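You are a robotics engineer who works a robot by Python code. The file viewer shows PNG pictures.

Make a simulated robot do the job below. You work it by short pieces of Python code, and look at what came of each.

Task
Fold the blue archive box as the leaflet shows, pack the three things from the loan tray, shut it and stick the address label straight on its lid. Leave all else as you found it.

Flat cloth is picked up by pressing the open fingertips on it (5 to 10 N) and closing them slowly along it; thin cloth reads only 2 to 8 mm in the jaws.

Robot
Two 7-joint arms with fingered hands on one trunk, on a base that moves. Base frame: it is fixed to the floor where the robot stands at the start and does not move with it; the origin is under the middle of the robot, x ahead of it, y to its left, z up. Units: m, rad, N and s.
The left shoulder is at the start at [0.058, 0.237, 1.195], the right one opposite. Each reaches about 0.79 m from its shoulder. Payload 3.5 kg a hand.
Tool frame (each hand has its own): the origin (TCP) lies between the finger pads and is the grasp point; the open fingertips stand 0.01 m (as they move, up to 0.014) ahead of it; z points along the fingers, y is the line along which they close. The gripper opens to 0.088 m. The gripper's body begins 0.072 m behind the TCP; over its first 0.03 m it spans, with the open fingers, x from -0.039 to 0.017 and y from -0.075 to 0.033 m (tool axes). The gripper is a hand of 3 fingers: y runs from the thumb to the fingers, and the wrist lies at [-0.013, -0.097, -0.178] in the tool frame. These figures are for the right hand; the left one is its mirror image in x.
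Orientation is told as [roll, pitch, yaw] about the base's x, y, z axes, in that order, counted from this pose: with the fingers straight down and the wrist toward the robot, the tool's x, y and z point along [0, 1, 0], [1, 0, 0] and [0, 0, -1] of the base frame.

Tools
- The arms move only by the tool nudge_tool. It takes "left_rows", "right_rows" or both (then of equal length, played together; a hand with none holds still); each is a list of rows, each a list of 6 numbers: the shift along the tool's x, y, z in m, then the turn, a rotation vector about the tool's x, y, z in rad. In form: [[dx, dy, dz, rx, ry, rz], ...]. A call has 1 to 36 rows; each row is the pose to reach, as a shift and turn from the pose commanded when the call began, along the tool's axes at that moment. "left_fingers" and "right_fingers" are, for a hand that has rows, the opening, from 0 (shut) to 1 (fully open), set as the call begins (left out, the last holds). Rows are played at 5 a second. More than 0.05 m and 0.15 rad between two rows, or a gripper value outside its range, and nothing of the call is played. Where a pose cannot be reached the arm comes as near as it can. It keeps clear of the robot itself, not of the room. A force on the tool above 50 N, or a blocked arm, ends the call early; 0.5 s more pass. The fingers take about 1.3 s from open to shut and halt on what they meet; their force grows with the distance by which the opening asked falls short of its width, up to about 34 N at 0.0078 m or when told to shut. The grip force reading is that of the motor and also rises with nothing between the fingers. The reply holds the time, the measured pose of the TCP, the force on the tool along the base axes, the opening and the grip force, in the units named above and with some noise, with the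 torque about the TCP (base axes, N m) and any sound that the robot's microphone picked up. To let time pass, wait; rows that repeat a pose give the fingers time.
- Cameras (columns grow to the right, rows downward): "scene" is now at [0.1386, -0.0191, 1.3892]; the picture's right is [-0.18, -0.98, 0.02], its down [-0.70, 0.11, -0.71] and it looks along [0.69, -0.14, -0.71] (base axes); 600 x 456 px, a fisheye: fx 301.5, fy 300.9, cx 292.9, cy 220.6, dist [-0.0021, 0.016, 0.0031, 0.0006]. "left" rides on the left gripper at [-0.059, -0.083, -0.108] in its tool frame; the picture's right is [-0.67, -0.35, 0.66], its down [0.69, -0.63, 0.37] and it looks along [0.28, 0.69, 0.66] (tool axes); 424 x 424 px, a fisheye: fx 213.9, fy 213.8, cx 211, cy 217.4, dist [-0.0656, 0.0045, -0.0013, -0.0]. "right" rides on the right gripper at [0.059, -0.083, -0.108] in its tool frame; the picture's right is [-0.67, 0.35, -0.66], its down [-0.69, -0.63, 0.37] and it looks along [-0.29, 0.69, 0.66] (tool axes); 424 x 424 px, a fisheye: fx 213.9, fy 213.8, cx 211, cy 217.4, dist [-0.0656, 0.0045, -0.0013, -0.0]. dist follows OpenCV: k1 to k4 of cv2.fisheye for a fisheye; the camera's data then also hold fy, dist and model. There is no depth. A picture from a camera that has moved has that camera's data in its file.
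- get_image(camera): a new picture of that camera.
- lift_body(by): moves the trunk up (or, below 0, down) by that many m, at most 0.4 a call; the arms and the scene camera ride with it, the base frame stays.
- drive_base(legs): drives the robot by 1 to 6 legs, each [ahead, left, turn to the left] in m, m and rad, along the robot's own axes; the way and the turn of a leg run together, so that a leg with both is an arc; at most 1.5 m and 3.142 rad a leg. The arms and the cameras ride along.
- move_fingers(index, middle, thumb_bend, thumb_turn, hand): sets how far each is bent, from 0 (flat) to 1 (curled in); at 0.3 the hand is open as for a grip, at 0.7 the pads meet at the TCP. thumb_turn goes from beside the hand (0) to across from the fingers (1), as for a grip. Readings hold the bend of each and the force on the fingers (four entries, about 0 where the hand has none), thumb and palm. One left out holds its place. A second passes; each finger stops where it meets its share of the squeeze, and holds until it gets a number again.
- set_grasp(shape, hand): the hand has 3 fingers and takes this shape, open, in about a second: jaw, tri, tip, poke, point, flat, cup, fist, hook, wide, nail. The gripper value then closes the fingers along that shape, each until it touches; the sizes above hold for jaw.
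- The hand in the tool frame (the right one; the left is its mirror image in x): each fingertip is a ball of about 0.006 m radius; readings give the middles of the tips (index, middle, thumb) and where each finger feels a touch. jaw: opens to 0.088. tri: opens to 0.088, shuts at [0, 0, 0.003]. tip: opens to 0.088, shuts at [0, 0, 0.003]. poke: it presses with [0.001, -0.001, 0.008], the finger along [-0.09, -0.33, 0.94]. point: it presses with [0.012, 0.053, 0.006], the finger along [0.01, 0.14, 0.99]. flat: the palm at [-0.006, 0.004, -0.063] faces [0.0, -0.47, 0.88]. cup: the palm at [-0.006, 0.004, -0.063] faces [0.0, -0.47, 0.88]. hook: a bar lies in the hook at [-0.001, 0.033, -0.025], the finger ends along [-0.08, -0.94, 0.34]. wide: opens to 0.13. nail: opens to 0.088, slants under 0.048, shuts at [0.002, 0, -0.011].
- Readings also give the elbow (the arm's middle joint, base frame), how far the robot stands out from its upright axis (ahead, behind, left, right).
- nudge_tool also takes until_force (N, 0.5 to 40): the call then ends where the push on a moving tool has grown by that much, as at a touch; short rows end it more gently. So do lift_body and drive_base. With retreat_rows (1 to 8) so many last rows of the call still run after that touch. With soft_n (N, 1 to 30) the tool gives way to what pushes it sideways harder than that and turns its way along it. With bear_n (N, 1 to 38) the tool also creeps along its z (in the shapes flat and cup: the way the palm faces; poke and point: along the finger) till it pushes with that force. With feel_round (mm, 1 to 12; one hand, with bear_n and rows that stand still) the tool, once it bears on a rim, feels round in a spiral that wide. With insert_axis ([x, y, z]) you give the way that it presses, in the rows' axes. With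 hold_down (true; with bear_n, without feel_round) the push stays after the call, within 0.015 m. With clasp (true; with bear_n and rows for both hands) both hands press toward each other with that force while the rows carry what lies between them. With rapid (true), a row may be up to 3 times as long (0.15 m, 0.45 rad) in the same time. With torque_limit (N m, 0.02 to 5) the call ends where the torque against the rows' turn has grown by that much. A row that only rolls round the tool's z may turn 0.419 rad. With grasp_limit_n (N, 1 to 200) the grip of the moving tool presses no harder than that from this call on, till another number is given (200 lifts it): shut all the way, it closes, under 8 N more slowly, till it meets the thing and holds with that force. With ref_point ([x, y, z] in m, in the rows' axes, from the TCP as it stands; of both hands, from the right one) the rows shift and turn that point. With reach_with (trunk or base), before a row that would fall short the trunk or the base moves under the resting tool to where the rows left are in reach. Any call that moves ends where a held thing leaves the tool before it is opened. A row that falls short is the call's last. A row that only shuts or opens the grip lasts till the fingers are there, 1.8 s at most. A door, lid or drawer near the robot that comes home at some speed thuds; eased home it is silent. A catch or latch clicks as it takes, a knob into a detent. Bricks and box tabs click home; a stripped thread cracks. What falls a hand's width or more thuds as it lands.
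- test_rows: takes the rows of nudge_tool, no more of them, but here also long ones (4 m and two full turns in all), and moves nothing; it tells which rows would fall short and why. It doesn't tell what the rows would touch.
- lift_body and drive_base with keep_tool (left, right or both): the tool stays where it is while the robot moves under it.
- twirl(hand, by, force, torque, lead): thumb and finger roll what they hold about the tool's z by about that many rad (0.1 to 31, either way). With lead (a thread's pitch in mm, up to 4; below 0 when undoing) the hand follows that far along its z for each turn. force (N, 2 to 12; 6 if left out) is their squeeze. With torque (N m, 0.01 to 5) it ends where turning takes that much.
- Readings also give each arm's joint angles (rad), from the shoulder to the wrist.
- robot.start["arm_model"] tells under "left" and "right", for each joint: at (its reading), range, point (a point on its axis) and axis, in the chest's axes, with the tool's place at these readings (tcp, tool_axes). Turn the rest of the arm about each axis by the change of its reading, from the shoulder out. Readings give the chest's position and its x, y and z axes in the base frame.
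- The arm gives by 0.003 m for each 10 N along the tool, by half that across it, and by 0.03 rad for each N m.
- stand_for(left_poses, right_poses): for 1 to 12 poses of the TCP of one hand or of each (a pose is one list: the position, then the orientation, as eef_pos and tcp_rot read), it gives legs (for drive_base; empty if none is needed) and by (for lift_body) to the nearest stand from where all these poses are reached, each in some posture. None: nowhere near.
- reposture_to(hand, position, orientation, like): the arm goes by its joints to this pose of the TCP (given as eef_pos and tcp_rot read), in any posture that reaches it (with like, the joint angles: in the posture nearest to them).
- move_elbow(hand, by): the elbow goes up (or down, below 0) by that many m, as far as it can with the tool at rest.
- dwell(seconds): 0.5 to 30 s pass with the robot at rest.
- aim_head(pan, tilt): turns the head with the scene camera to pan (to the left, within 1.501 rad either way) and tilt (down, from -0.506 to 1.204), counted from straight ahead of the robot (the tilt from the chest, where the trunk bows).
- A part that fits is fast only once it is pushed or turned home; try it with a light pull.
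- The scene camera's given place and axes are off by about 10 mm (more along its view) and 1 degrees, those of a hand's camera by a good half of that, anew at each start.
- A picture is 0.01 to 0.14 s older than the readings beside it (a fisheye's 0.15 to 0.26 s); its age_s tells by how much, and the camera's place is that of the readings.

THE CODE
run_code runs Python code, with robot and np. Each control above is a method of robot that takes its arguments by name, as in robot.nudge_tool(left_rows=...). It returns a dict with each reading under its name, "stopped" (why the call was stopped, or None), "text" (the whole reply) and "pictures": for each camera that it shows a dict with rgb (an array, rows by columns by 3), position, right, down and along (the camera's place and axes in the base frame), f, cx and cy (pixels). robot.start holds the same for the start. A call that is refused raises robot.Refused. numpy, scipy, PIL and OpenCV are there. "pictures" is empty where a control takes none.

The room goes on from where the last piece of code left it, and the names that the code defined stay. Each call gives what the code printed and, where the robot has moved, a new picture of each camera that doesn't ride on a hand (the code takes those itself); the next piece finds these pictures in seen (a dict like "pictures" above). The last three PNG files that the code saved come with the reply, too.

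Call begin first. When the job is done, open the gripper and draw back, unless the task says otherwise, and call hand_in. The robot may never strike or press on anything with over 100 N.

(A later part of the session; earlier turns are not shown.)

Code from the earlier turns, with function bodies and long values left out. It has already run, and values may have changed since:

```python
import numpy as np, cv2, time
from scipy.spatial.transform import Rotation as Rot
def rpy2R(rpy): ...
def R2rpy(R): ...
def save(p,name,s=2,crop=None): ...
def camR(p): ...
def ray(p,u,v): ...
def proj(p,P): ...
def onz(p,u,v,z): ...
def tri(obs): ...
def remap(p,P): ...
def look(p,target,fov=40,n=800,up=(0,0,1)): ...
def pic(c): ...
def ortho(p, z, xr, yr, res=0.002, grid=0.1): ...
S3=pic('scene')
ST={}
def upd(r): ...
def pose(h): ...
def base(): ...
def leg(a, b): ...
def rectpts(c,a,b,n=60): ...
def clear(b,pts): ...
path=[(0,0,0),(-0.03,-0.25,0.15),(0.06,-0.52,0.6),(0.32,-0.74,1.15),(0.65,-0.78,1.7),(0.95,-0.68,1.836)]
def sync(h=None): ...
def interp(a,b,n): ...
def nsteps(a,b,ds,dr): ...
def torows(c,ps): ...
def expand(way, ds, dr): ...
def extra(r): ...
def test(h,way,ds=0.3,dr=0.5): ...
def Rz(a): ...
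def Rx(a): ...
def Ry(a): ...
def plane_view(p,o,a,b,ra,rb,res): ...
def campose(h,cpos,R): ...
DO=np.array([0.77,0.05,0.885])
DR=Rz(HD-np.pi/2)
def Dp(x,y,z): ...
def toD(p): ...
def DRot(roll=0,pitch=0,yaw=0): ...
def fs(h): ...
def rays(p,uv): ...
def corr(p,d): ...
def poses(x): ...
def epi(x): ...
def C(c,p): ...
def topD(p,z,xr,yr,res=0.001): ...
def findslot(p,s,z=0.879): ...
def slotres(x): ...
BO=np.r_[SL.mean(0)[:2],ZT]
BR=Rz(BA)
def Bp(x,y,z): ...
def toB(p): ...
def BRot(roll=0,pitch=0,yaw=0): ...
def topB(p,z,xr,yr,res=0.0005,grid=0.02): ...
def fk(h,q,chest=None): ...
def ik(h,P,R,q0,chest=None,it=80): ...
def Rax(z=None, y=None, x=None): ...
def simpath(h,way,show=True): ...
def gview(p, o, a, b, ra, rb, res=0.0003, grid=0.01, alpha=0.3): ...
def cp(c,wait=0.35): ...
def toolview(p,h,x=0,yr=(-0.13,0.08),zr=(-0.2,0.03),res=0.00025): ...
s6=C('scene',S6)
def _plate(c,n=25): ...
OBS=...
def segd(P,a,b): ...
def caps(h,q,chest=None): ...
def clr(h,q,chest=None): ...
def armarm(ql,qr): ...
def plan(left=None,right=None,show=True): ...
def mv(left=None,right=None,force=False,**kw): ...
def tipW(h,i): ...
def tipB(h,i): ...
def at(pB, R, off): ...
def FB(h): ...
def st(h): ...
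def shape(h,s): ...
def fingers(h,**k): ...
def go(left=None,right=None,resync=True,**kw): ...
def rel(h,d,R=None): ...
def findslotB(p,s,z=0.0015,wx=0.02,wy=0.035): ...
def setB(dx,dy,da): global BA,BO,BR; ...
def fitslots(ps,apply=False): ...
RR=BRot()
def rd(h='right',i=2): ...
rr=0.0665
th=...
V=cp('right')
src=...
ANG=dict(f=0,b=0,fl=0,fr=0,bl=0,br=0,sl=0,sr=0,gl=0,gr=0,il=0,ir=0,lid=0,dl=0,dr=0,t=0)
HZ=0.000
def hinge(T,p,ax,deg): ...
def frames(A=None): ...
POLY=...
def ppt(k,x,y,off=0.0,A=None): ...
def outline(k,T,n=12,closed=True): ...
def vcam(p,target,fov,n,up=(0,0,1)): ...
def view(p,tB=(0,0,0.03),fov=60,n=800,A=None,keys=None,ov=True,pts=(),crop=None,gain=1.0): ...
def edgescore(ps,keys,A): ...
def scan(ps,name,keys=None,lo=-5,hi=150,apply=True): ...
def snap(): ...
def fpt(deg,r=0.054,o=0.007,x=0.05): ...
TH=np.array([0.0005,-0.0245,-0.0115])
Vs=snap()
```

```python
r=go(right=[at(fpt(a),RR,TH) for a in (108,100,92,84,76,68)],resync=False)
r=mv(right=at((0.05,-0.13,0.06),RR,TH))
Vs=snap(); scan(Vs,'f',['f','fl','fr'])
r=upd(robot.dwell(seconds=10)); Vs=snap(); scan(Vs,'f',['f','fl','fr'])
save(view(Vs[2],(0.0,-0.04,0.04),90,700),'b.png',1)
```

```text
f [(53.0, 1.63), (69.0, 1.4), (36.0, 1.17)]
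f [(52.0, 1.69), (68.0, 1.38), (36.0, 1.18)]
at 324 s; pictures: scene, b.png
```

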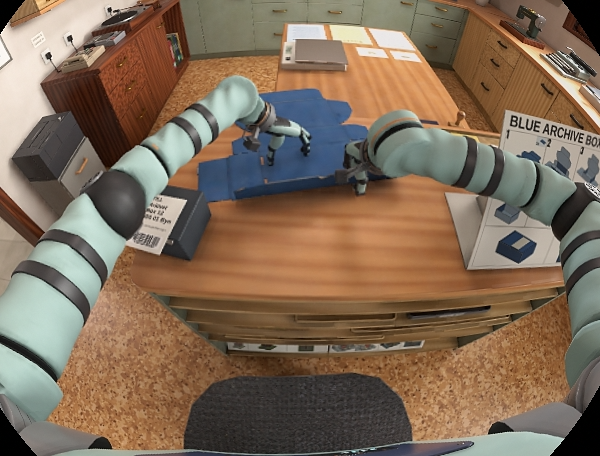

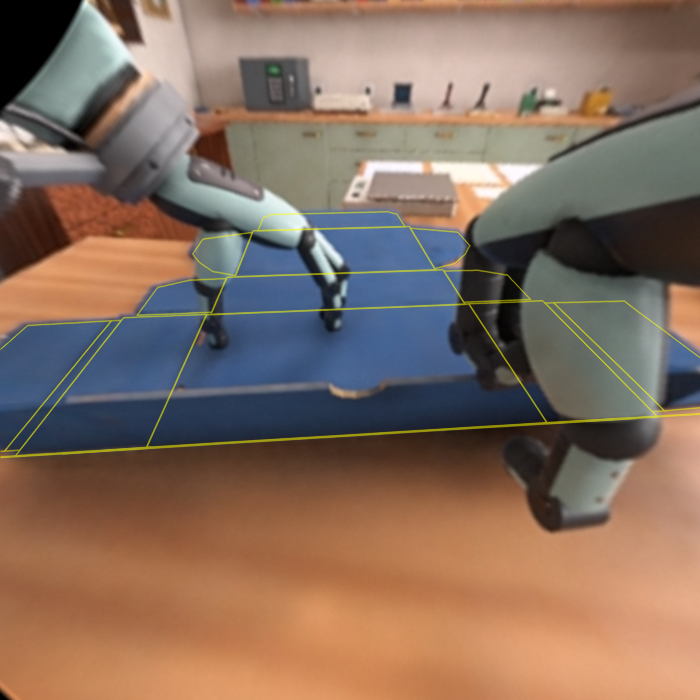

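```python
ANG['f']=68
def fo(a): return 0.007+0.002*np.clip((a-90)/30,0,1)
r=mv(right=at(fpt(62),RR,TH),ds=0.01)
for a in (80,100,120,130,140):
    r=go(right=[at(fpt(b,0.055,fo(b)),RR,TH) for b in np.linspace(a-(15 if a<130 else 7.5),a,4)],resync=False,hold=1); t=np.radians(a); F=FB('right')
    print(a,'Fr %.1f Ft %.1f'%(F@[0,-np.cos(t),np.sin(t)],F@[0,np.sin(t),np.cos(t)]),end=' '); rd()
Vs=snap(); scan(Vs,'f',['f','fl','fr'],lo=110,hi=160,apply=False)
r=upd(robot.dwell(seconds=3)); print(FB('right'))
r=go(right=[at(fpt(a,0.055,fo(a)),RR,TH) for a in range(135,70,-7)],resync=False)
r=mv(right=at((0.05,-0.11,0.09),RR,TH))
Vs=snap(); scan(Vs,'f',['f','fl','fr'],lo=70,hi=120)
save(view(Vs[0],(0,0.02,0),62,1100,crop=(0.2,0.75)),'a.png',1); save(view(Vs[2],(0.0,-0.04,0.04),90,700),'b.png',1)
```

```text
near leaflet right 0.027
80 Fr 0.0 Ft -1.3 [ 0.0501 -0.0852  0.0538] [ 0.6 -1.3 -0.2] 1.1 0.42 [0.001, -0.0252, -0.0106]
100 Fr -1.3 Ft -2.1 [ 0.0505 -0.0677  0.0546] [ 1.1 -2.2 -0.9] 2.3 0.41 [0.001, -0.0252, -0.0106]
120 Fr -1.8 Ft -3.7 [ 0.0496 -0.0524  0.0545] [-0.1 -4.1  0.3] 4.0 0.4 [0.001, -0.0262, -0.0108]
130 Fr -2.8 Ft -4.6 [ 0.0499 -0.0427  0.0489] [ 1.1 -5.3  0.8] 4.8 0.4 [0.001, -0.0262, -0.0108]
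140 Fr -3.6 Ft -5.9 [ 0.0498 -0.0335  0.0444] [ 0.1 -6.5  2.2] 6.1 0.4 [0.001, -0.0262, -0.0108]
f [(130.0, 1.26)]
[ 0.212  -5.5861  1.2   ]
f [(91.0, 1.35), (96.0, 1.3), (71.0, 0.99)]
at 337 s; pictures: scene, a.png, b.png
```

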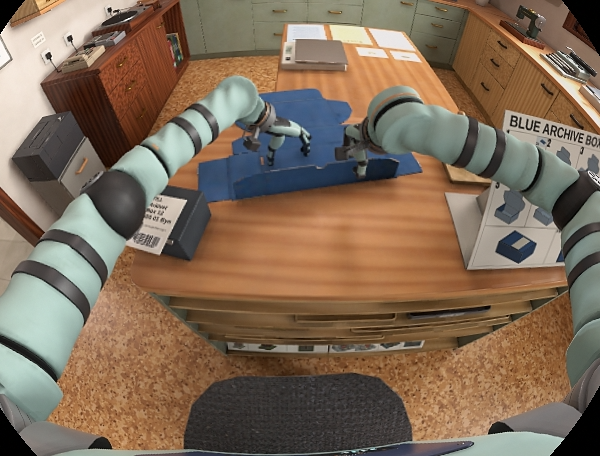

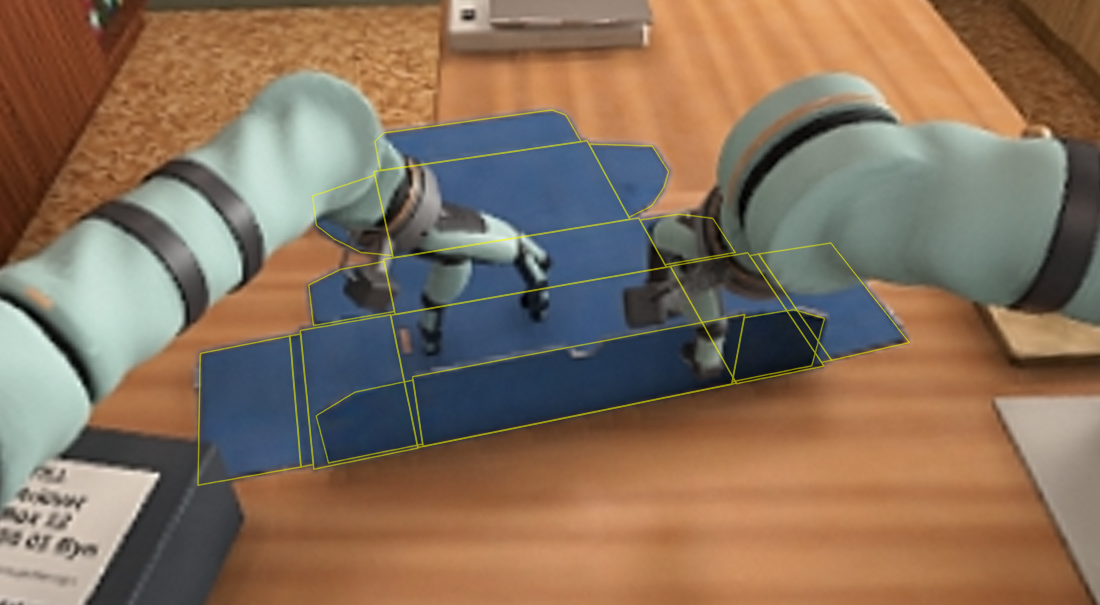

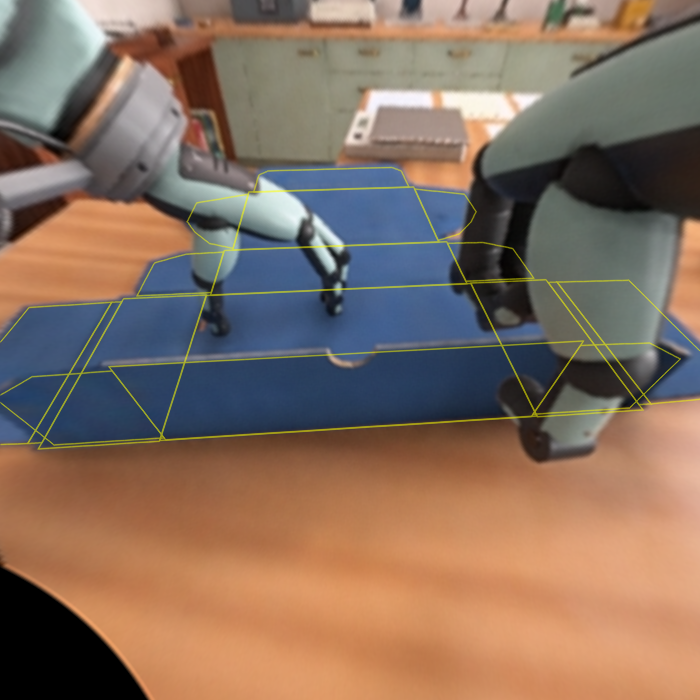

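```python
ANG['f']=92
r=go(left=rel('left',(0,0,0.10)),resync=False)
r=mv(left=(Bp(-0.15,-0.08,0.17),BRot(0,0,-0.3)),right=(Bp(0.06,-0.12,0.17),BRot()))
shape('right','jaw')
r=upd(robot.lift_body(by=0.13)); sync()
Vs=snap(); fitslots(Vs[:1]); print(toB(pose('left')[0]),toB(pose('right')[0]),r['stands out'],toB(r['right_elbow']))
s3=C('scene',S3)
for uv in [(268,243),(320,255),(205,230),(350,370),(437,408)]: print(uv,toD(onz(s3,*uv,0)))
print('table',toD(tri([(s3,143,135),(s6,557/2,180/2)])[0]),'robot',toD(np.r_[base()[:2],0]))
```

```text
OFF left 0.0154 0.013
STOP: None | left joints allow a turn about the tool's z of: [0.175, -2.094]
2 [[-0.7, 0.2], [-0.5, 0.6]]
shift [-0.0005  0.0004] angle deg 0.0953176962590215
[-0.1499 -0.0827  0.3008] [ 0.0585 -0.1202  0.3006] [0.574, 0.253, 0.433, 0.473] [ 0.3017 -0.3902  0.4645]
(268, 243) [ 0.1179  0.8937 -0.885 ]
(320, 255) [ 0.1744  0.592  -0.885 ]
(205, 230) [ 0.0243  1.3033 -0.885 ]
(350, 370) [-0.3286  0.1892 -0.885 ]
(437, 408) [-0.3441 -0.2545 -0.885 ]
table [-0.055   1.3381 -0.1176] robot [-0.0506 -0.6084 -0.885 ]
at 345 s; pictures: scene
```

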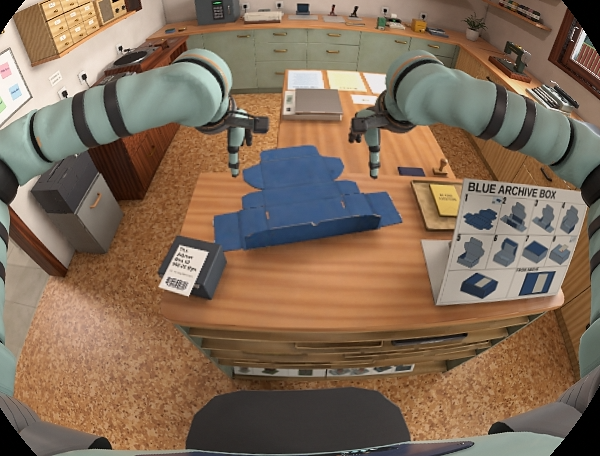

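```python
b0=base(); p1=(b0[0]+0.03,b0[1]-0.12,1.836)
r=upd(robot.drive_base(legs=[leg(b0,p1),leg(p1,path[4]),leg(path[4],path[3])])); print(r['stopped'],base())
r=upd(robot.drive_base(legs=[leg(base(),path[2])])); print(r['stopped'],base())
p2=(-0.02,-0.22,0.265)
r=upd(robot.drive_base(legs=[leg(base(),p2)])); print(r['stopped'],base())
tg=Dp(-0.73,0.10,0)
r=upd(robot.drive_base(legs=[leg(base(),(tg[0],tg[1],0.265))])); print(r['stopped'],base()); sync()
r=upd(robot.aim_head(pan=0,tilt=0.9)); V=cp('scene'); print(toD(np.r_[base()[:2],0]))
```

```text
None [ 0.3177 -0.7436  1.139 ]
None [ 0.0568 -0.5203  0.602 ]
None [-0.0197 -0.2157  0.261 ]
None [ 0.039  -0.0435  0.269 ]
[-0.73    0.1012 -0.885 ]
at 361 s; pictures: scene
```

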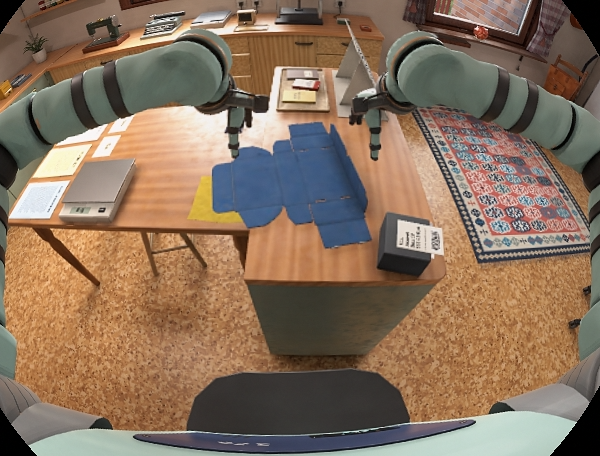

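```python
print([toD(onz(V,u,v,0.88)).round(3) for u,v in [(246,279),(420,283),(445,255),(249,232),(273,72)]],[toD(onz(V,u,v,0)).round(3) for u,v in [(272,354),(365,355)]])
r=upd(robot.drive_base(legs=[[0.06,0.0,0.0]])); print(r['stopped'],toD(np.r_[base()[:2],0]))
r=upd(robot.lift_body(by=-0.14)); sync()
Vs=snap(); fitslots(Vs[:1]); scan(Vs,'f',['f','fl','fr'],lo=70,hi=120,apply=False)
print([toB(onz(V,u,v,0.88)).round(3) for u,v in [(246,279),(249,232),(273,72)]], toB(pose('left')[0]),toB(pose('right')[0]),[toB(fk(h,ST[h+'_joint angles'])[2][1]) for h in ('left','right')])
save(view(Vs[0],(0,0.08,0),65,1100,crop=(0.1,0.85)),'a.png',1)
```

```text
[array([-0.339,  0.206, -0.005]), array([-0.366, -0.201, -0.005]), array([-0.294, -0.293, -0.005]), array([-0.207,  0.206, -0.005]), array([ 0.71 ,  0.171, -0.005])] [array([-0.33 ,  0.204, -0.885]), array([-0.356, -0.256, -0.885])]
None [-0.6757  0.1028 -0.885 ]
2 [[1.2, -2.7], [1.4, -1.8]]
shift [ 0.0013 -0.0019] angle deg 0.17238222788188529
f [(88.0, 1.37), (118.0, 1.03), (111.0, 0.89)]
[array([-0.302,  0.253, -0.002]), array([-0.173,  0.233, -0.002]), array([ 0.727,  0.051, -0.002])] [-0.1312  0.207   0.1622] [-0.17   -0.0016  0.1626] [array([-0.544 ,  0.4248,  0.294 ]), array([-0.6165, -0.0381,  0.2927])]
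at 367 s; pictures: scene, a.png
```

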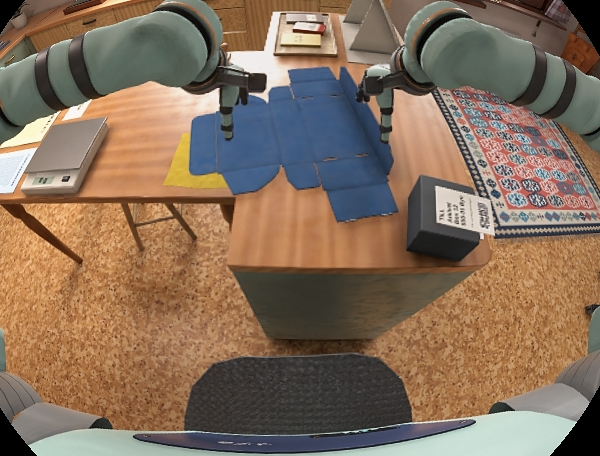

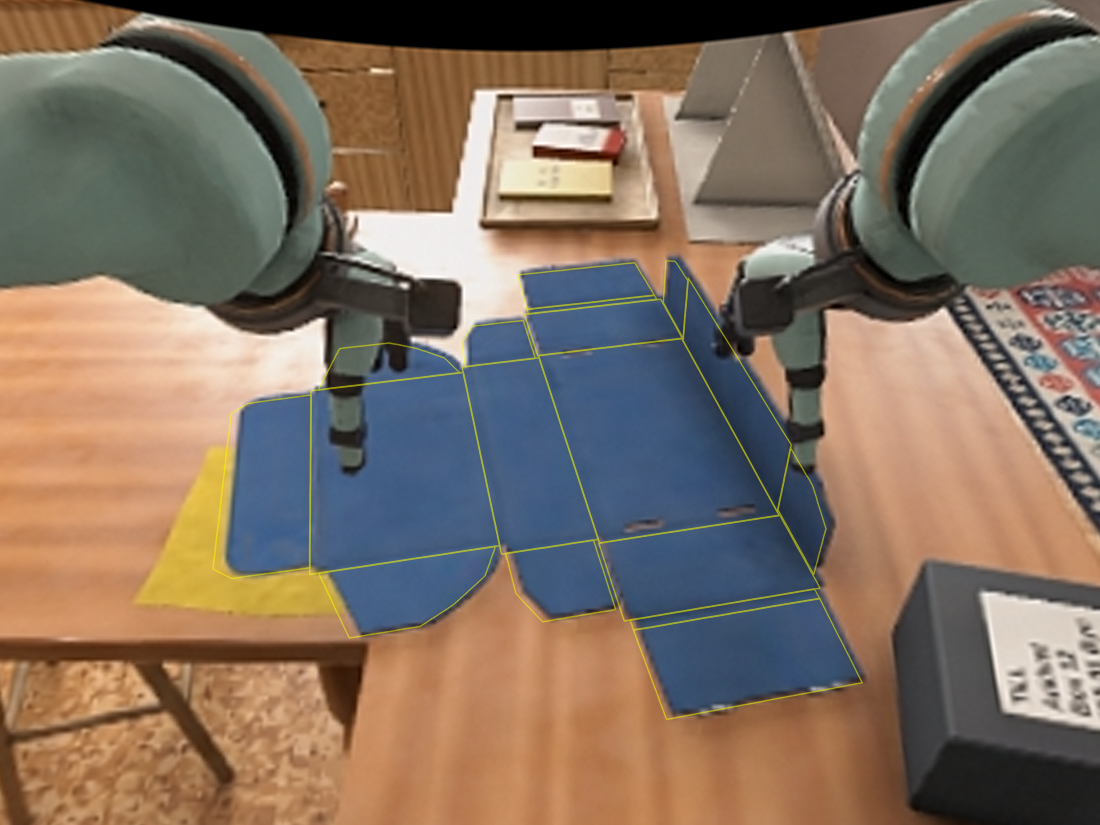

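```python
src=r'''
POLY['t']=[(-97,268),(-96,315),(-86,328),(86,328),(96,315),(97,268)]
def _chain(a,b,n,r0,r1): return [(a+(b-a)*t,r0+(r1-r0)*t) for t in np.linspace(0,1,n)]
def _planar(K,tip,Ls,ratio,side):
    # three links from K to tip, bending toward 'side' (unit vector roughly normal to the chord)
    D=np.linalg.norm(tip-K); best=None
    for a in np.linspace(0,2.0,81):
        an=np.array([0,a,a+ratio*a]); P=np.cumsum(np.c_[np.cos(an),np.sin(an)]*np.array(Ls)[:,None],0); e=abs(np.linalg.norm(P[-1])-D)
        if best is None or e<best[0]: best=(e,P)
    P=best[1]; t=np.arctan2(P[-1,1],P[-1,0]); c,s=np.cos(-t),np.sin(-t); P=P@np.array([[c,s],[-s,c]]); P*=D/P[-1,0]
    u=(tip-K)/D; w=side-u*(side@u); w/=np.linalg.norm(w)
    return [K+u*p[0]+w*p[1] for p in P]
def handmodel(h,tips=None,nailthumb=False):
    tips=np.array(ST[h+'_fingertips'] if tips is None else tips,float); sg=np.array([1 if h=='right' else -1,1,1]); tips=tips*sg; S=[]; N=[]
    def add(n,L): S.extend(L); N.extend([n]*len(L))
    for i,(K,Ls) in enumerate([(np.array([0.008,0.024,-0.069]),(0.040,0.023,0.015)),(np.array([-0.009,0.026,-0.069]),(0.043,0.025,0.016))]):
        u=tips[i]-K; J=_planar(K,tips[i],Ls,0.7,np.array([0,-u[2],u[1]]))
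        add('ix' if i==0 else 'md',_chain(K,J[0],5,0.008,0.007)+_chain(J[0],J[1],4,0.007,0.0065)+_chain(J[1],J[2],3,0.0065,0.006)[:-1]); add('ixtip' if i==0 else 'mdtip',[(J[2],0.006)])
    K=np.array([0.004,-0.029,-0.083]); u=tips[2]-K
    if nailthumb: J=[np.array([tips[2][0],tips[2][1]-0.016,-0.045]),tips[2]+[0,-0.021,-0.005],tips[2]]
    else: J=_planar(K,tips[2],(0.041,0.028,0.021),1.0,np.array([0,u[2],-u[1]]))
    add('thenar',_chain(K+(J[0]-K)*0.25,K+(J[0]-K)*0.75,3,0.015,0.014)+[(J[0],0.009)]); add('th',_chain(J[0],J[1],4,0.008,0.007)+_chain(J[1],J[2],4,0.007,0.006)[:-1]); add('thtip',[(J[2],0.006)])
    for x in (-0.013,0.009): add('palm',_chain(np.array([x,-0.045,-0.101]),np.array([x,0.018,-0.071]),7,0.013,0.011))
    c=np.array([-0.013,-0.05,-0.116]); a=np.array([0,0.6,0.8]); b=np.array([0,0.8,-0.6])
    for d in (0,-0.016): add('flange',[(c+a*d+0.023*(np.cos(t)*b+np.sin(t)*np.array([1,0,0])),0.011) for t in np.arange(10)*0.628])
    add('wrist',_chain(c-a*0.04,np.array([-0.013,-0.097,-0.178]),3,0.034,0.042))
    add('cam',[(np.array([0.062,-0.088,-0.113]),0.016),(np.array([0.04,-0.075,-0.118]),0.01)])
    return np.array([p for p,r in S])*sg,np.array([r for p,r in S]),np.array(N)
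from matplotlib.path import Path as _Path
def polyd(k,Q):
    P=np.array(POLY[k],float)/1000; ins=_Path(P).contains_points(Q[:,:2]); d=np.full(len(Q),9.)
    for i in range(len(P)): d=np.minimum(d,segd(Q[:,:2],P[i],P[(i+1)%len(P)]))
    d[ins]=0; return np.hypot(d,Q[:,2]-HZ)
def sphB(T,M): return (M[0]@T[1].T+T[0]-BO)@BR
def hcheck(T,M,A=None,other=None,lim=0.006,skip=()):
    Cn=sphB(T,M); F=frames(A); out={}
    def rec(k,d):
        for n in set(M[2][d<lim]):
            if (n,k) not in skip and n not in skip and k not in skip: out[n+'-'+k]=round(float(d[M[2]==n].min())*1000)
    for k in POLY: rec(k,polyd(k,(Cn-F[k][:3,3])@F[k][:3,:3])-M[1]-0.001)
    W=Cn@BR.T+BO; Dd=(W-DO)@DR; on=(Dd[:,0]>-0.37-M[1])&(Dd[:,1]<0.21+M[1])&(Dd[:,1]>-0.31-M[1])
    rec('table',np.where(on,Cn[:,2]-M[1]+0.001,1))
    for k,P in OBS.items(): rec(k,np.linalg.norm(W[:,None]-P[None,::3],axis=2).min(1)-M[1]-0.005)
    if other is not None: C2=sphB(*other); rec('other',(np.linalg.norm(Cn[:,None]-C2[None],axis=2)-other[1][1][None]).min(1)-M[1])
    return out
def touch(k,A,x,y,R,M,ref,side=-1,gap=0.0,names=None):
    # hand pose with the sphere 'ref' over the flat point (x,y) of panel k, the nearest of the tips touching its outer (side=-1) or inner face
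    F=frames(A)[k]; c=M[0][M[2]==ref][0]; n=F[:3,2]*side
    T=at((F@[x,y,HZ,1])[:3],R,c); Cn=sphB(T,M); m=np.isin(M[2],names or [ref])
    d=((Cn[m]-(F@[x,y,HZ,1])[:3])@n-M[1][m]).min()
    return (T[0]+BR@n*(0.001+gap-d),R)
def Rfn(f,n,ft=(0,0.73,0.68)):
    # rotation that maps the finger direction ft (tool) to f and the palm side to n (box frame)
    u=lambda v:np.array(v,float)/np.linalg.norm(v)
    f=u(f); n=u(np.array(n,float)-f*np.dot(n,f)); ft=u(ft); nt=u(np.cross([1,0,0],ft)); 
    return BR@np.array([np.cross(f,n),f,n]).T@np.array([np.cross(ft,nt),ft,nt])
'''
try:
    import matplotlib
except Exception as e:
    src=src.replace("from matplotlib.path import Path as _Path","""class _Path:
    def __init__(s,P): s.P=P
    def contains_points(s,Q):
        P=s.P; ins=np.zeros(len(Q),bool)
        for i in range(len(P)):
            a,b=P[i],P[(i+1)%len(P)]
            if a[1]!=b[1]: ins^=((a[1]>Q[:,1])!=(b[1]>Q[:,1]))&(Q[:,0]<(b[0]-a[0])*(Q[:,1]-a[1])/(b[1]-a[1])+a[0])
        return ins""")
open('h12.py','w').write(src); exec(src)
setB(0.001,-0.001,0); ANG['f']=89
shape('left','flat'); r=go(right=(None,None),rf=0.35,hold=3); print(fs('left')[:2],fs('right')[:2])
ML=handmodel('left'); MR=handmodel('right')
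def st1(th,v=0.24):
    Rb=Rx(np.radians(th)); R=Rfn(Rb@[0.88,-0.45,0.12],Rb@[0,0,1])
    return touch('lid',{'b':th},-0.075,v,R,ML,'mdtip',names=['mdtip','ixtip'])
RH=BRot(0,-0.2,-np.pi/2+0.3); TH_=(Bp(-0.095,0.0,0.012),RH)
print(hcheck(TH_,MR))
for th in (-4,0,20,40,60,80): print(th,hcheck(st1(th),ML,{'b':max(th,0)},(TH_,MR)))
pre=(st1(-4)[0]+BR@[-0.06,0.08,-0.0],st1(-4)[1]); up=(pre[0]+[0,0,0.12],pre[1])
plan(left=[up,pre]+[st1(t) for t in (-4,0,20,40,60,80)]); plan(right=TH_)
```

```text
([0.0, 0.0, 0.32, 0.0], [[-0.0098, 0.0802, -0.02], [0.0088, 0.0894, -0.0176], [-0.0336, 0.0484, -0.0388]]) ([0.56, 0.56, 0.55, 1.0], [[0.005, 0.0209, 0.0036], [-0.0094, 0.0213, 0.0029], [-0.0001, -0.0225, 0.002]])
{'thtip-base': -1, 'ixtip-base': 6, 'th-base': 5, 'thtip-sl': -1, 'th-sl': 3, 'thtip-table': 1, 'th-table': 5}
-4 {}
0 {'mdtip-lid': 3, 'ixtip-lid': 0, 'ix-lid': 4, 'thtip-t': -4, 'ixtip-t': 3, 'th-t': 0, 'ix-t': 5}
20 {'mdtip-lid': 3, 'ixtip-lid': 0, 'ix-lid': 4, 'thtip-t': -4, 'ixtip-t': 3, 'th-t': 0, 'ix-t': 5}
40 {'mdtip-lid': 3, 'ixtip-lid': 0, 'ix-lid': 4, 'thtip-t': -4, 'ixtip-t': 3, 'th-t': 0, 'ix-t': 5}
60 {'mdtip-lid': 3, 'ixtip-lid': 0, 'ix-lid': 4, 'thtip-t': -4, 'ixtip-t': 3, 'th-t': 0, 'ix-t': 5}
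80 {'mdtip-lid': 3, 'ixtip-lid': 0, 'ix-lid': 4, 'thtip-t': -4, 'ixtip-t': 3, 'th-t': 0, 'ix-t': 5}
left {'ik': 0.06, 'leaflet': 0.488, 'holder': 0.218, 'table': -0.088} q [ 2.72  0.09 -2.51  1.93  0.77 -0.86 -1.21] elbow [-0.41  0.25  0.51]
arm-arm 0.012
right {'ik': 0.0, 'leaflet': 0.402, 'holder': 0.049, 'table': 0.065} q [ 1.15  0.93 -1.17  1.75  0.93 -0.92  1.12] elbow [-0.42 -0.25  0.21]
arm-arm 0.092
at 373 s; pictures: scene
```

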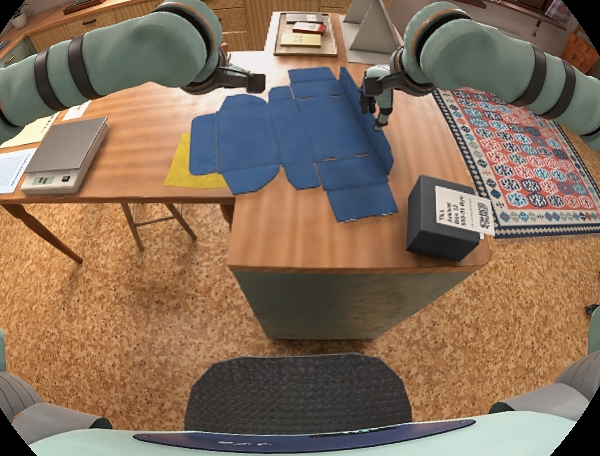

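```python
def st1(th,v=0.24):
    Rb=Rx(np.radians(th)); R=Rfn(Rb@[0.87,-0.45,0.22],Rb@[0,0.1,1])
    return touch('lid',{'b':th},-0.072,v,R,ML,'mdtip',names=['mdtip','ixtip'])
MT=ML[0][ML[2]=='mdtip'][0]
for th in (-4,0,80): print(th,hcheck(st1(th),ML,{'b':max(th,0)},(TH_,MR)))
wA=at((-0.13,0.34,0.12),Rfn([0.87,-0.3,-0.2],[0,-1,0]),MT); wB=at((-0.15,0.34,0.06),st1(-4)[1],MT); wC=at((-0.15,0.32,-0.02),st1(-4)[1],MT)
for w_ in (wA,wB,wC): print(hcheck(w_,ML))
way=[wA,wB,wC]+[st1(t) for t in (-4,0,20,40,60,80)]
for n in (1,3,5,9): plan(left=way[:n])
print(test('left',way,0.1,0.4))
```

```text
-4 {}
0 {'mdtip-lid': 1, 'ixtip-lid': 0, 'md-lid': 5, 'ix-lid': 4, 'thtip-t': 2, 'ixtip-t': 3, 'th-t': 2, 'ix-t': 5}
80 {'mdtip-lid': 1, 'ixtip-lid': 0, 'md-lid': 5, 'ix-lid': 4, 'thtip-t': 2, 'ixtip-t': 3, 'th-t': 2, 'ix-t': 5}
{}
{}
{}
left {'ik': 0.014, 'leaflet': 0.53, 'holder': 0.313, 'table': -0.071} q [ 0.03  0.11 -0.    2.47  0.76 -1.18  1.81] elbow [-0.56  0.47 -0.02]
arm-arm 0.095
left {'ik': 0.014, 'leaflet': 0.53, 'holder': 0.313, 'table': -0.109} q [-0.23 -0.16  0.14  1.83  2.53 -0.86  1.23] elbow [-0.65  0.4  -0.01]
arm-arm 0.095
left {'ik': 0.014, 'leaflet': 0.53, 'holder': 0.313, 'table': -0.109} q [ 0.04 -0.24  0.11  1.67  2.34 -0.67  1.1 ] elbow [-0.57  0.37 -0.02]
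arm-arm 0.095
left {'ik': 0.014, 'leaflet': 0.489, 'holder': 0.23, 'table': -0.109} q [ 1.3   0.53 -1.03  2.    2.82  1.68 -0.39] elbow [-0.26  0.45  0.2 ]
arm-arm 0.027
left hand would fall short: row 5, 10 (row 5: joint 4 at its end (1 is at the shoulder); short by 0.012 m and 0.157 rad; another posture of the arm reaches the last pose; with reach_with the robot looks for a place from which the rows are in reach)
left fingertips at the last pose, as now bent (base frame): [[0.662, 0.124, 1.07], [0.662, 0.12, 1.049], [0.638, 0.123, 1.108]]
at 373 s; pictures: scene
```

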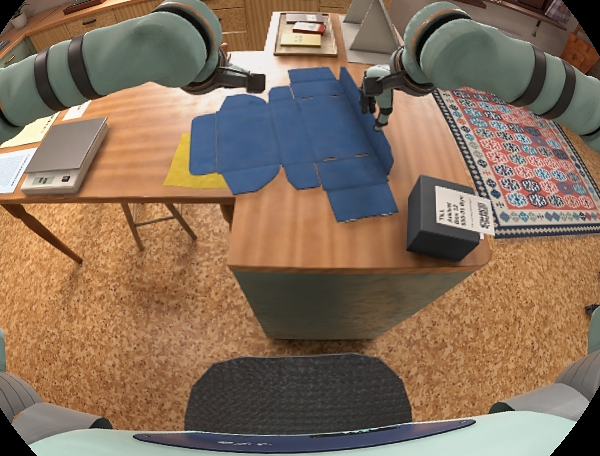

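```python
def st1(th,v=0.243,x=-0.045):
    pt=np.radians(8-max(th,0)*0.3); R=Rfn([0.45*np.cos(pt),-0.89*np.cos(pt),np.sin(pt)],[0,0,-1])
    return touch('lid',{'b':th},x,v,R,ML,'mdtip',names=['mdtip','ixtip'])
for th in (-4,0,10,20,40,60,80,100): print(th,hcheck(st1(th),ML,{'b':max(th,0)},(TH_,MR)))
R_=st1(-4)[1]
wA=at((-0.09,0.30,0.12),Rfn([0.55,-0.6,-0.4],[0,0,-1]),MT); wB=at((-0.10,0.37,0.06),R_,MT); wC=at((-0.10,0.365,-0.022),R_,MT)
for w_ in (wA,wB,wC): print(hcheck(w_,ML))
print('lowest',[sphB(w_,ML)[np.argmin(sphB(w_,ML)[:,2])].round(3) for w_ in (wC,st1(-4))])
way=[wA,wB,wC]+[st1(t) for t in (-4,0,20,40,60,80)]
for n in (1,3,5,9): plan(left=way[:n])
print(test('left',way,0.1,0.4))
```

```text
-4 {}
0 {'mdtip-lid': 0, 'ixtip-lid': 6, 'md-lid': -3, 'ix-lid': 1, 'md-t': -2, 'ix-t': 1}
10 {'mdtip-lid': 0, 'ixtip-lid': 5, 'md-lid': -2, 'ix-lid': 2, 'md-t': 0, 'ix-t': 3}
20 {'mdtip-lid': 0, 'ixtip-lid': 4, 'md-lid': 0, 'ix-lid': 3, 'md-t': 3, 'ix-t': 6}
40 {'mdtip-lid': 0, 'ixtip-lid': 3, 'md-lid': 2, 'ix-lid': 3}
60 {'mdtip-lid': 0, 'ixtip-lid': 1, 'md-lid': 3, 'ix-lid': 4}
80 {'mdtip-lid': 0, 'ixtip-lid': 0, 'md-lid': 5, 'ix-lid': 4}
100 {'mdtip-lid': 0, 'ixtip-lid': 0, 'ix-lid': 5}
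{}
{}
{}
lowest [array([-0.247,  0.499, -0.1  ]), array([-0.192,  0.376, -0.097])]
left {'ik': 0.0, 'leaflet': 0.537, 'holder': 0.316, 'table': 0.13} q [ 1.01  1.57 -1.13  2.2   1.1  -0.46  0.71] elbow [-0.4   0.69  0.3 ]
arm-arm 0.116
left {'ik': 0.0, 'leaflet': 0.537, 'holder': 0.316, 'table': -0.114} q [ 0.66  1.09 -1.31  1.24  0.28  1.11  0.2 ] elbow [-0.39  0.65  0.15]
arm-arm 0.116
left {'ik': 0.0, 'leaflet': 0.537, 'holder': 0.316, 'table': -0.114} q [ 0.82  0.86 -1.3   1.18  0.39  0.83  0.29] elbow [-0.34  0.58  0.13]
arm-arm 0.116
left {'ik': 0.0, 'leaflet': 0.487, 'holder': 0.299, 'table': -0.114} q [ 1.66  1.05 -1.68  1.78  0.88 -0.12  0.89] elbow [-0.27  0.56  0.33]
arm-arm 0.116
every row is in reach
left fingertips at the last pose, as now bent (base frame): [[0.668, 0.122, 1.051], [0.687, 0.132, 1.052], [0.623, 0.127, 1.052]]
at 373 s; pictures: scene
```

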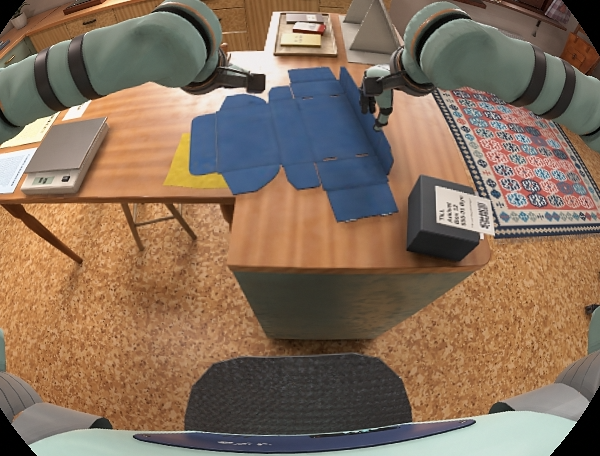

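```python
src=r'''
def clr(h,q,chest=None):
    cs=caps(h,q,chest); out={}
    for k,P in OBS.items(): out[k]=min(segd(P,a,b).min()-r for a,b,r in cs)
    m=9
    for a,b,r in cs[1:]:
        P=(a+np.linspace(0,1,8)[:,None]*(b-a)-DO)@DR
        for lo,hi in (((-0.365,-0.30,-1),(0.73,0.21,-0.004)),((-0.065,0.2,-0.2),(0.75,1.5,-0.115))):
            m=min(m,np.linalg.norm(np.maximum(np.maximum(np.array(lo)-P,P-np.array(hi)),0),axis=1).min()-r)
    out['table']=m
    return out
def press(h,n,T=None,**kw):
    if T is not None:
        mv(**{h:[(T[0]+[0,0,0.03],T[1]),(T[0]+[0,0,0.007],T[1])]},**kw)
    go(**{h:rel(h,(0,0,-0.02))},ds=0.002,until_force=3,quiet=True)
    go(**{h:(None,None)},hold=7,bear_n=n,hold_down=True); st(h)
def lift(h,d=0.03):
    sync(h); return go(**{h:rel(h,(0,0,d))},ds=0.015)
'''
open('h13.py','w').write(src); exec(src)
TH_=(Bp(-0.075,0.0,0.011),BRot(0,0,-0.8))
for th in (0,60,90,100,110): print(th,hcheck(TH_,MR,{'b':th},(st1(th),ML),lim=0.012,skip=('table','base')))
plan(right=[(TH_[0]+[0,0,0.1],TH_[1]),TH_])
r=mv(right=(TH_[0]+[0,0,0.1],TH_[1]))
press('right',20,TH_)
```

```text
0 {}
60 {}
90 {}
100 {}
110 {'ix-b': 10, 'palm-lid': 6, 'ix-lid': 6}
right {'ik': 0.0, 'leaflet': 0.354, 'holder': 0.068, 'table': 0.06} q [ 1.2   0.78 -1.02  1.35  1.71 -1.06  0.07] elbow [-0.39 -0.21  0.2 ]
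arm-arm 0.095
right tcp [-0.0724 -0.0014  0.0092] tips [[-0.0624, 0.0157, 0.0073], [-0.0524, 0.005, 0.0072], [-0.083, -0.0097, 0.0081]] F [ 3.1  1.3 19.4] ff [7.3, 2.2, 0.1, 0.0] bend [0.59, 0.59, 0.59, 1.0]
at 379 s; pictures: scene
```

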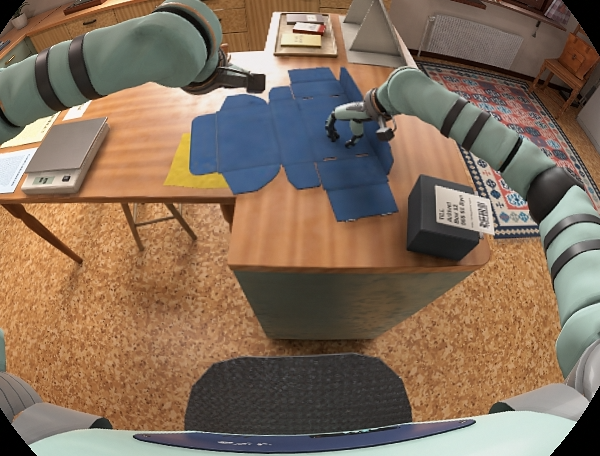

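```python
r=mv(left=[wA,wB],dr=0.09,ds=0.025)
r=mv(left=wC,ds=0.015,until_force=4); st('left')
r=mv(left=st1(-5),ds=0.015,until_force=4); st('left'); print(ST['left_joint angles'])
Vs=snap(); save(view(Vs[0],(0,0.15,0),70,1000,crop=(0.15,0.85),ov=False),'a.png',1)
```

```text
left tcp [-0.1256  0.398  -0.102 ] tips [[-0.1189, 0.3624, -0.0271], [-0.0982, 0.3632, -0.0228], [-0.1556, 0.3827, -0.04]] F [-0.3 -0.4 -0.7] ff [0.0, 0.1, 0.1, 0.2] bend [0.0, 0.0, 0.32, 0.0]
left tcp [-0.0737  0.2768 -0.1057] tips [[-0.0662, 0.241, -0.031], [-0.0455, 0.2418, -0.0268], [-0.1031, 0.2611, -0.0436]] F [-0.1  0.2  0.9] ff [0.0, 0.1, 0.0, 0.0] bend [0.0, 0.0, 0.32, 0.0]
[0.803, 0.826, -1.286, 1.122, 0.342, 0.85, 0.295]
at 393 s; pictures: scene, a.png
```

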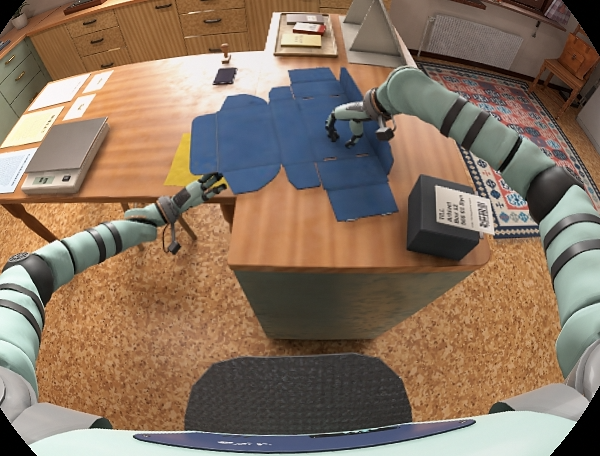

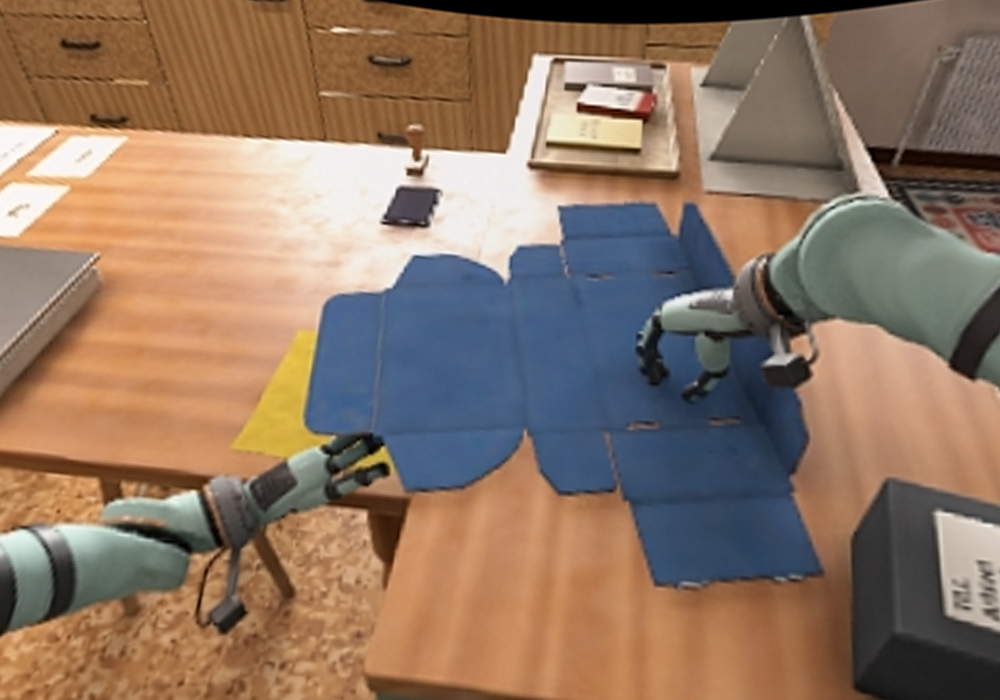

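```python
for a in (15,35,55,75,90):
    r=mv(left=[st1(t) for t in np.arange(max(a-16,-2),a+0.1,4 if a!=15 else 4.25)] if a!=90 else [st1(t) for t in (79,83,87,90)],resync=False,hold=1)
    print(a,FB('left').round(1),ST['left_finger forces'],tipB('left',1),ST['left_joint angles'][4:],FB('right').round(1))
    if r['stopped'] or np.linalg.norm(FB('left'))>8: break
Vs=snap(); save(view(Vs[0],(0,0.1,0.08),70,1000,A={'b':78,'lid':20},crop=(0.1,0.85)),'a.png',1)
```

```text
15 [-1.2  0.1 -1.3] [0.0, 1.2, 0.1, 0.0, 0.0, 0.1] [-0.0445  0.2412  0.0246] [0.463, 0.632, 0.363] [ 3.2 -0.6 19.2]
35 [-0.2  0.6 -2.2] [0.0, 1.7, 0.0, 0.1, 0.0, 0.1] [-0.0426  0.2148  0.0899] [0.579, 0.295, 0.562] [ 3.  -0.2 19.9]
55 [ 0.2  1.8 -0.9] [0.0, 1.6, 0.0, 0.0, 0.1, 0.0] [-0.0428  0.1774  0.1375] [0.677, 0.061, 0.749] [ 2.8 -0.1 19.3]
75 [-0.8  1.4 -0.2] [0.0, 1.3, 0.0, 0.0, 0.1, 0.0] [-0.0446  0.1207  0.1637] [0.822, -0.108, 0.881] [ 2.9 -0.2 19.3]
90 [ 0.3  1.2 -0.6] [1.0, 0.2, 0.0, 0.1, 0.0, 0.0] [-0.0436  0.0745  0.1718] [0.965, -0.162, 0.93] [ 1.7  1.2 18.8]
at 401 s; pictures: scene, a.png
```

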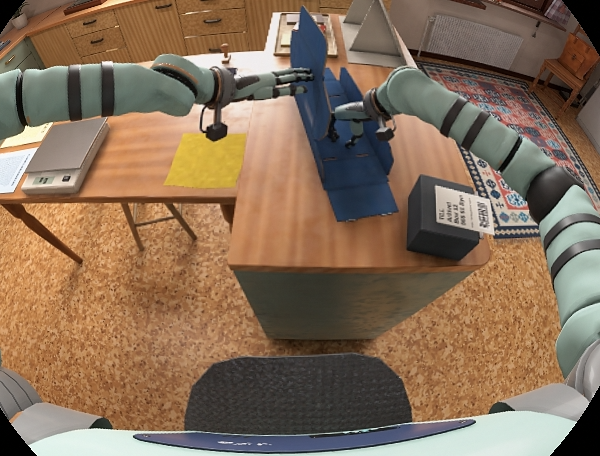

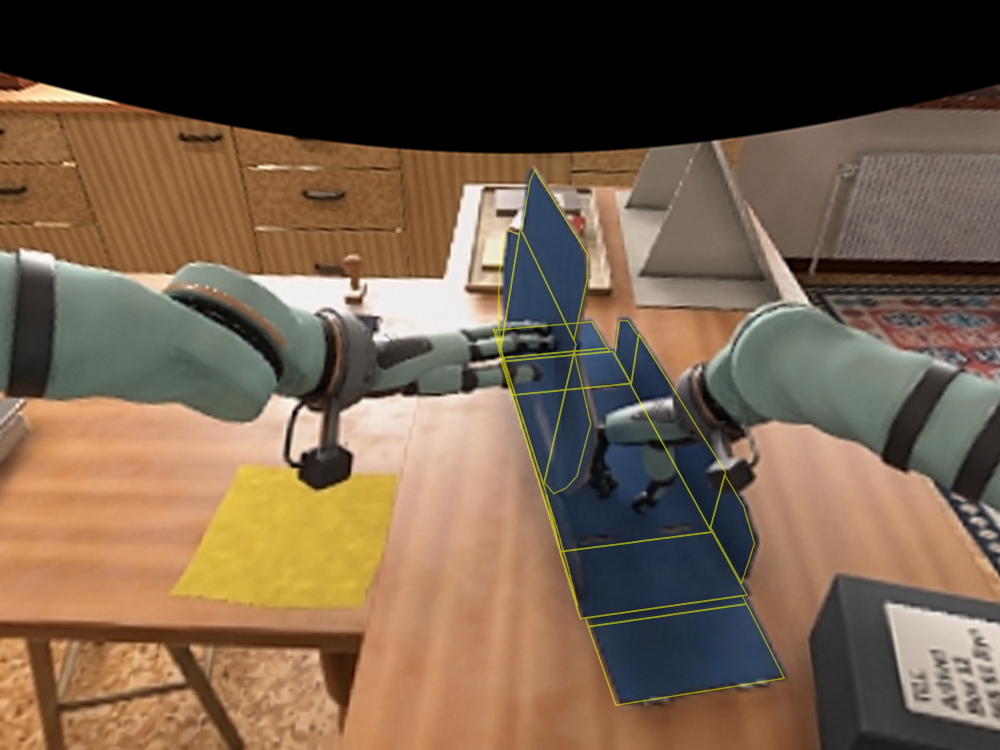

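```python
def st2(th,v=0.127,x=-0.07,pitch=27):
    pt=np.radians(-pitch); R=Rfn([0.35*np.cos(pt),-0.94*np.cos(pt),np.sin(pt)],[0,0,-1])
    return touch('b',{'b':th},x,v,R,ML,'mdtip',names=['mdtip','ixtip'])
MR=handmodel('right')
for th in (55,80,90,108): print(th,hcheck(st2(th),ML,{'b':th},(pose('right'),MR)),hcheck(pose('right'),MR,{'b':th+3},lim=0.01,skip=('table','base')))
r=mv(left=[st2(86,0.20,-0.05,22),st2(84,0.16,-0.06,25),st2(84)],resync=False,ds=0.008); print(FB('left').round(1),ST['left_finger forces'],tipB('left',1))
r=mv(left=[st2(t) for t in range(88,109,4)],resync=False,hold=5); print(FB('left').round(1),ST['left_finger forces'],tipB('left',1),ST['left_bend'])
Vs=snap(); scan(Vs[:1],'b',['lid','t','dl','bl'],lo=80,hi=130,apply=False); a=view(Vs[0],(0,0.05,0.08),60,700,A={'b':106})
r=mv(left=[st2(t) for t in range(104,50,-6)],resync=False)
Vs=snap(); scan(Vs[:1],'b',['lid','t','dl','bl'],lo=40,hi=100); save(np.hstack([a,view(Vs[0],(0,0.05,0.08),60,700)]),'a.png',1)
```

```text
55 {'mdtip-b': 0, 'ixtip-b': 2, 'md-b': 1, 'ix-b': 2, 'mdtip-lid': 5, 'ixtip-lid': 6, 'md-lid': 1, 'ix-lid': 2, 'ix-dl': 6} {}
80 {'mdtip-b': 0, 'ixtip-b': 2, 'md-b': 4, 'ix-b': 6, 'mdtip-lid': 5, 'md-lid': 5, 'ix-lid': 6} {}
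90 {'mdtip-b': 0, 'ixtip-b': 2, 'md-b': 5, 'mdtip-lid': 5, 'md-lid': 6} {}
108 {'mdtip-b': 0, 'ixtip-b': 2, 'mdtip-lid': 5} {'ix-b': 8, 'palm-lid': 3, 'ix-lid': 4}
[1.1 2.2 3.8] [0.1, 6.0, 0.0, 0.1, 0.0, 0.0] [-0.0647  0.0794  0.0636]
[4.7 0.3 7.7] [0.0, 10.0, 0.0, 0.0, 0.0, 0.1] [-0.0679  0.0553  0.0628] [0.0, 0.0, 0.32, 0.0]
b [(108.0, 1.49), (80.0, 1.25), (87.0, 1.18)]
b [(67.0, 1.51), (77.0, 1.35), (99.0, 1.09)]
at 409 s; pictures: scene, a.png
```

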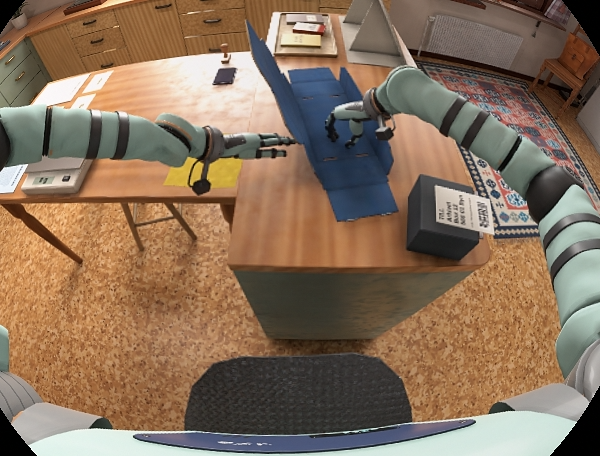

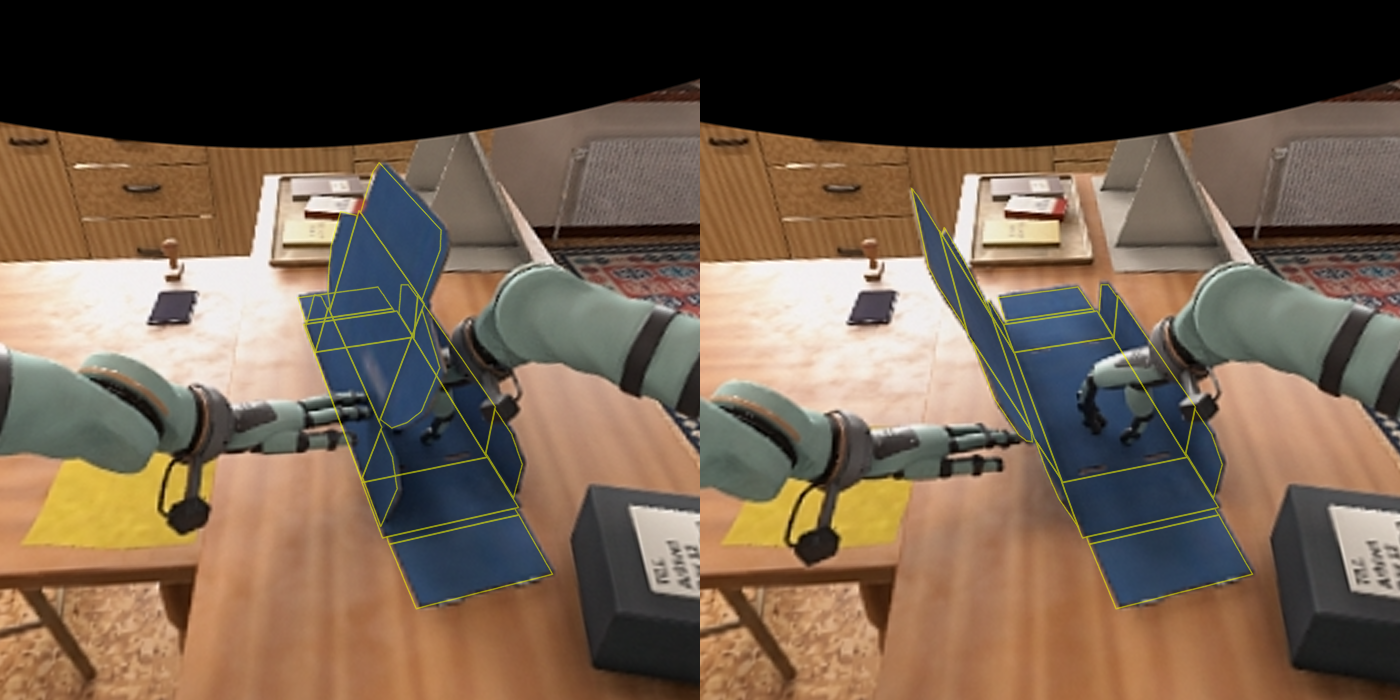

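```python
r=lift('right',0.085)
r=go(right=(None,None),rf=0.8,hold=2); MR=handmodel('right')
TH_=(Bp(-0.21,0.0,0.011),BRot(0,0,-0.15))
def st3(th): return st2(th,0.12,-0.085,27+max(0,th-80)*0.45)
for th in (62,90,120,140): print(th,hcheck(st3(th),ML,{'b':th},(TH_,MR)),hcheck(TH_,MR,{'b':th+3},lim=0.012,skip=('table','il')))
plan(right=[(TH_[0]+[0,0,0.085],TH_[1]),TH_]); print(test('right',[(TH_[0]+[0,0,0.085],TH_[1]),TH_]))
plan(left=[st3(t) for t in (62,90,120,140)])
```

```text
62 {'mdtip-b': 0, 'ixtip-b': 2, 'md-b': 2, 'ix-b': 3, 'md-lid': 4, 'ix-lid': 6, 'ixtip-bl': 4, 'ix-bl': 4, 'ix-dl': 6} {'mdtip-sl': 7, 'md-sl': 11, 'mdtip-gl': 1, 'md-gl': 7}
90 {'mdtip-b': 0, 'ixtip-b': 2, 'md-b': 5, 'ixtip-bl': 4} {'mdtip-sl': 7, 'md-sl': 11, 'mdtip-gl': 1, 'md-gl': 7}
120 {'mdtip-b': 0, 'ixtip-b': 3, 'ixtip-bl': 4} {'mdtip-sl': 7, 'md-sl': 11, 'mdtip-gl': 1, 'md-gl': 7}
140 {'mdtip-b': 0, 'ixtip-b': 4, 'ixtip-bl': 5} {'mdtip-sl': 7, 'md-sl': 11, 'mdtip-gl': 1, 'md-gl': 7}
right {'ik': 0.0, 'leaflet': 0.373, 'holder': 0.027, 'table': 0.06} q [ 0.99  0.97 -0.89  1.73  2.07 -1.32 -0.43] elbow [-0.44 -0.27  0.19]
arm-arm 0.142
every row is in reach
right fingertips at the last pose, as now bent (base frame): [[0.564, 0.001, 0.881], [0.577, 0.005, 0.881], [0.591, -0.078, 0.883]]
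left {'ik': 0.0, 'leaflet': 0.463, 'holder': 0.189, 'table': 0.053} q [ 2.23  0.3  -2.52  1.4   0.06  0.42  2.14] elbow [-0.29  0.32  0.43]
arm-arm 0.059
at 412 s; pictures: scene
```

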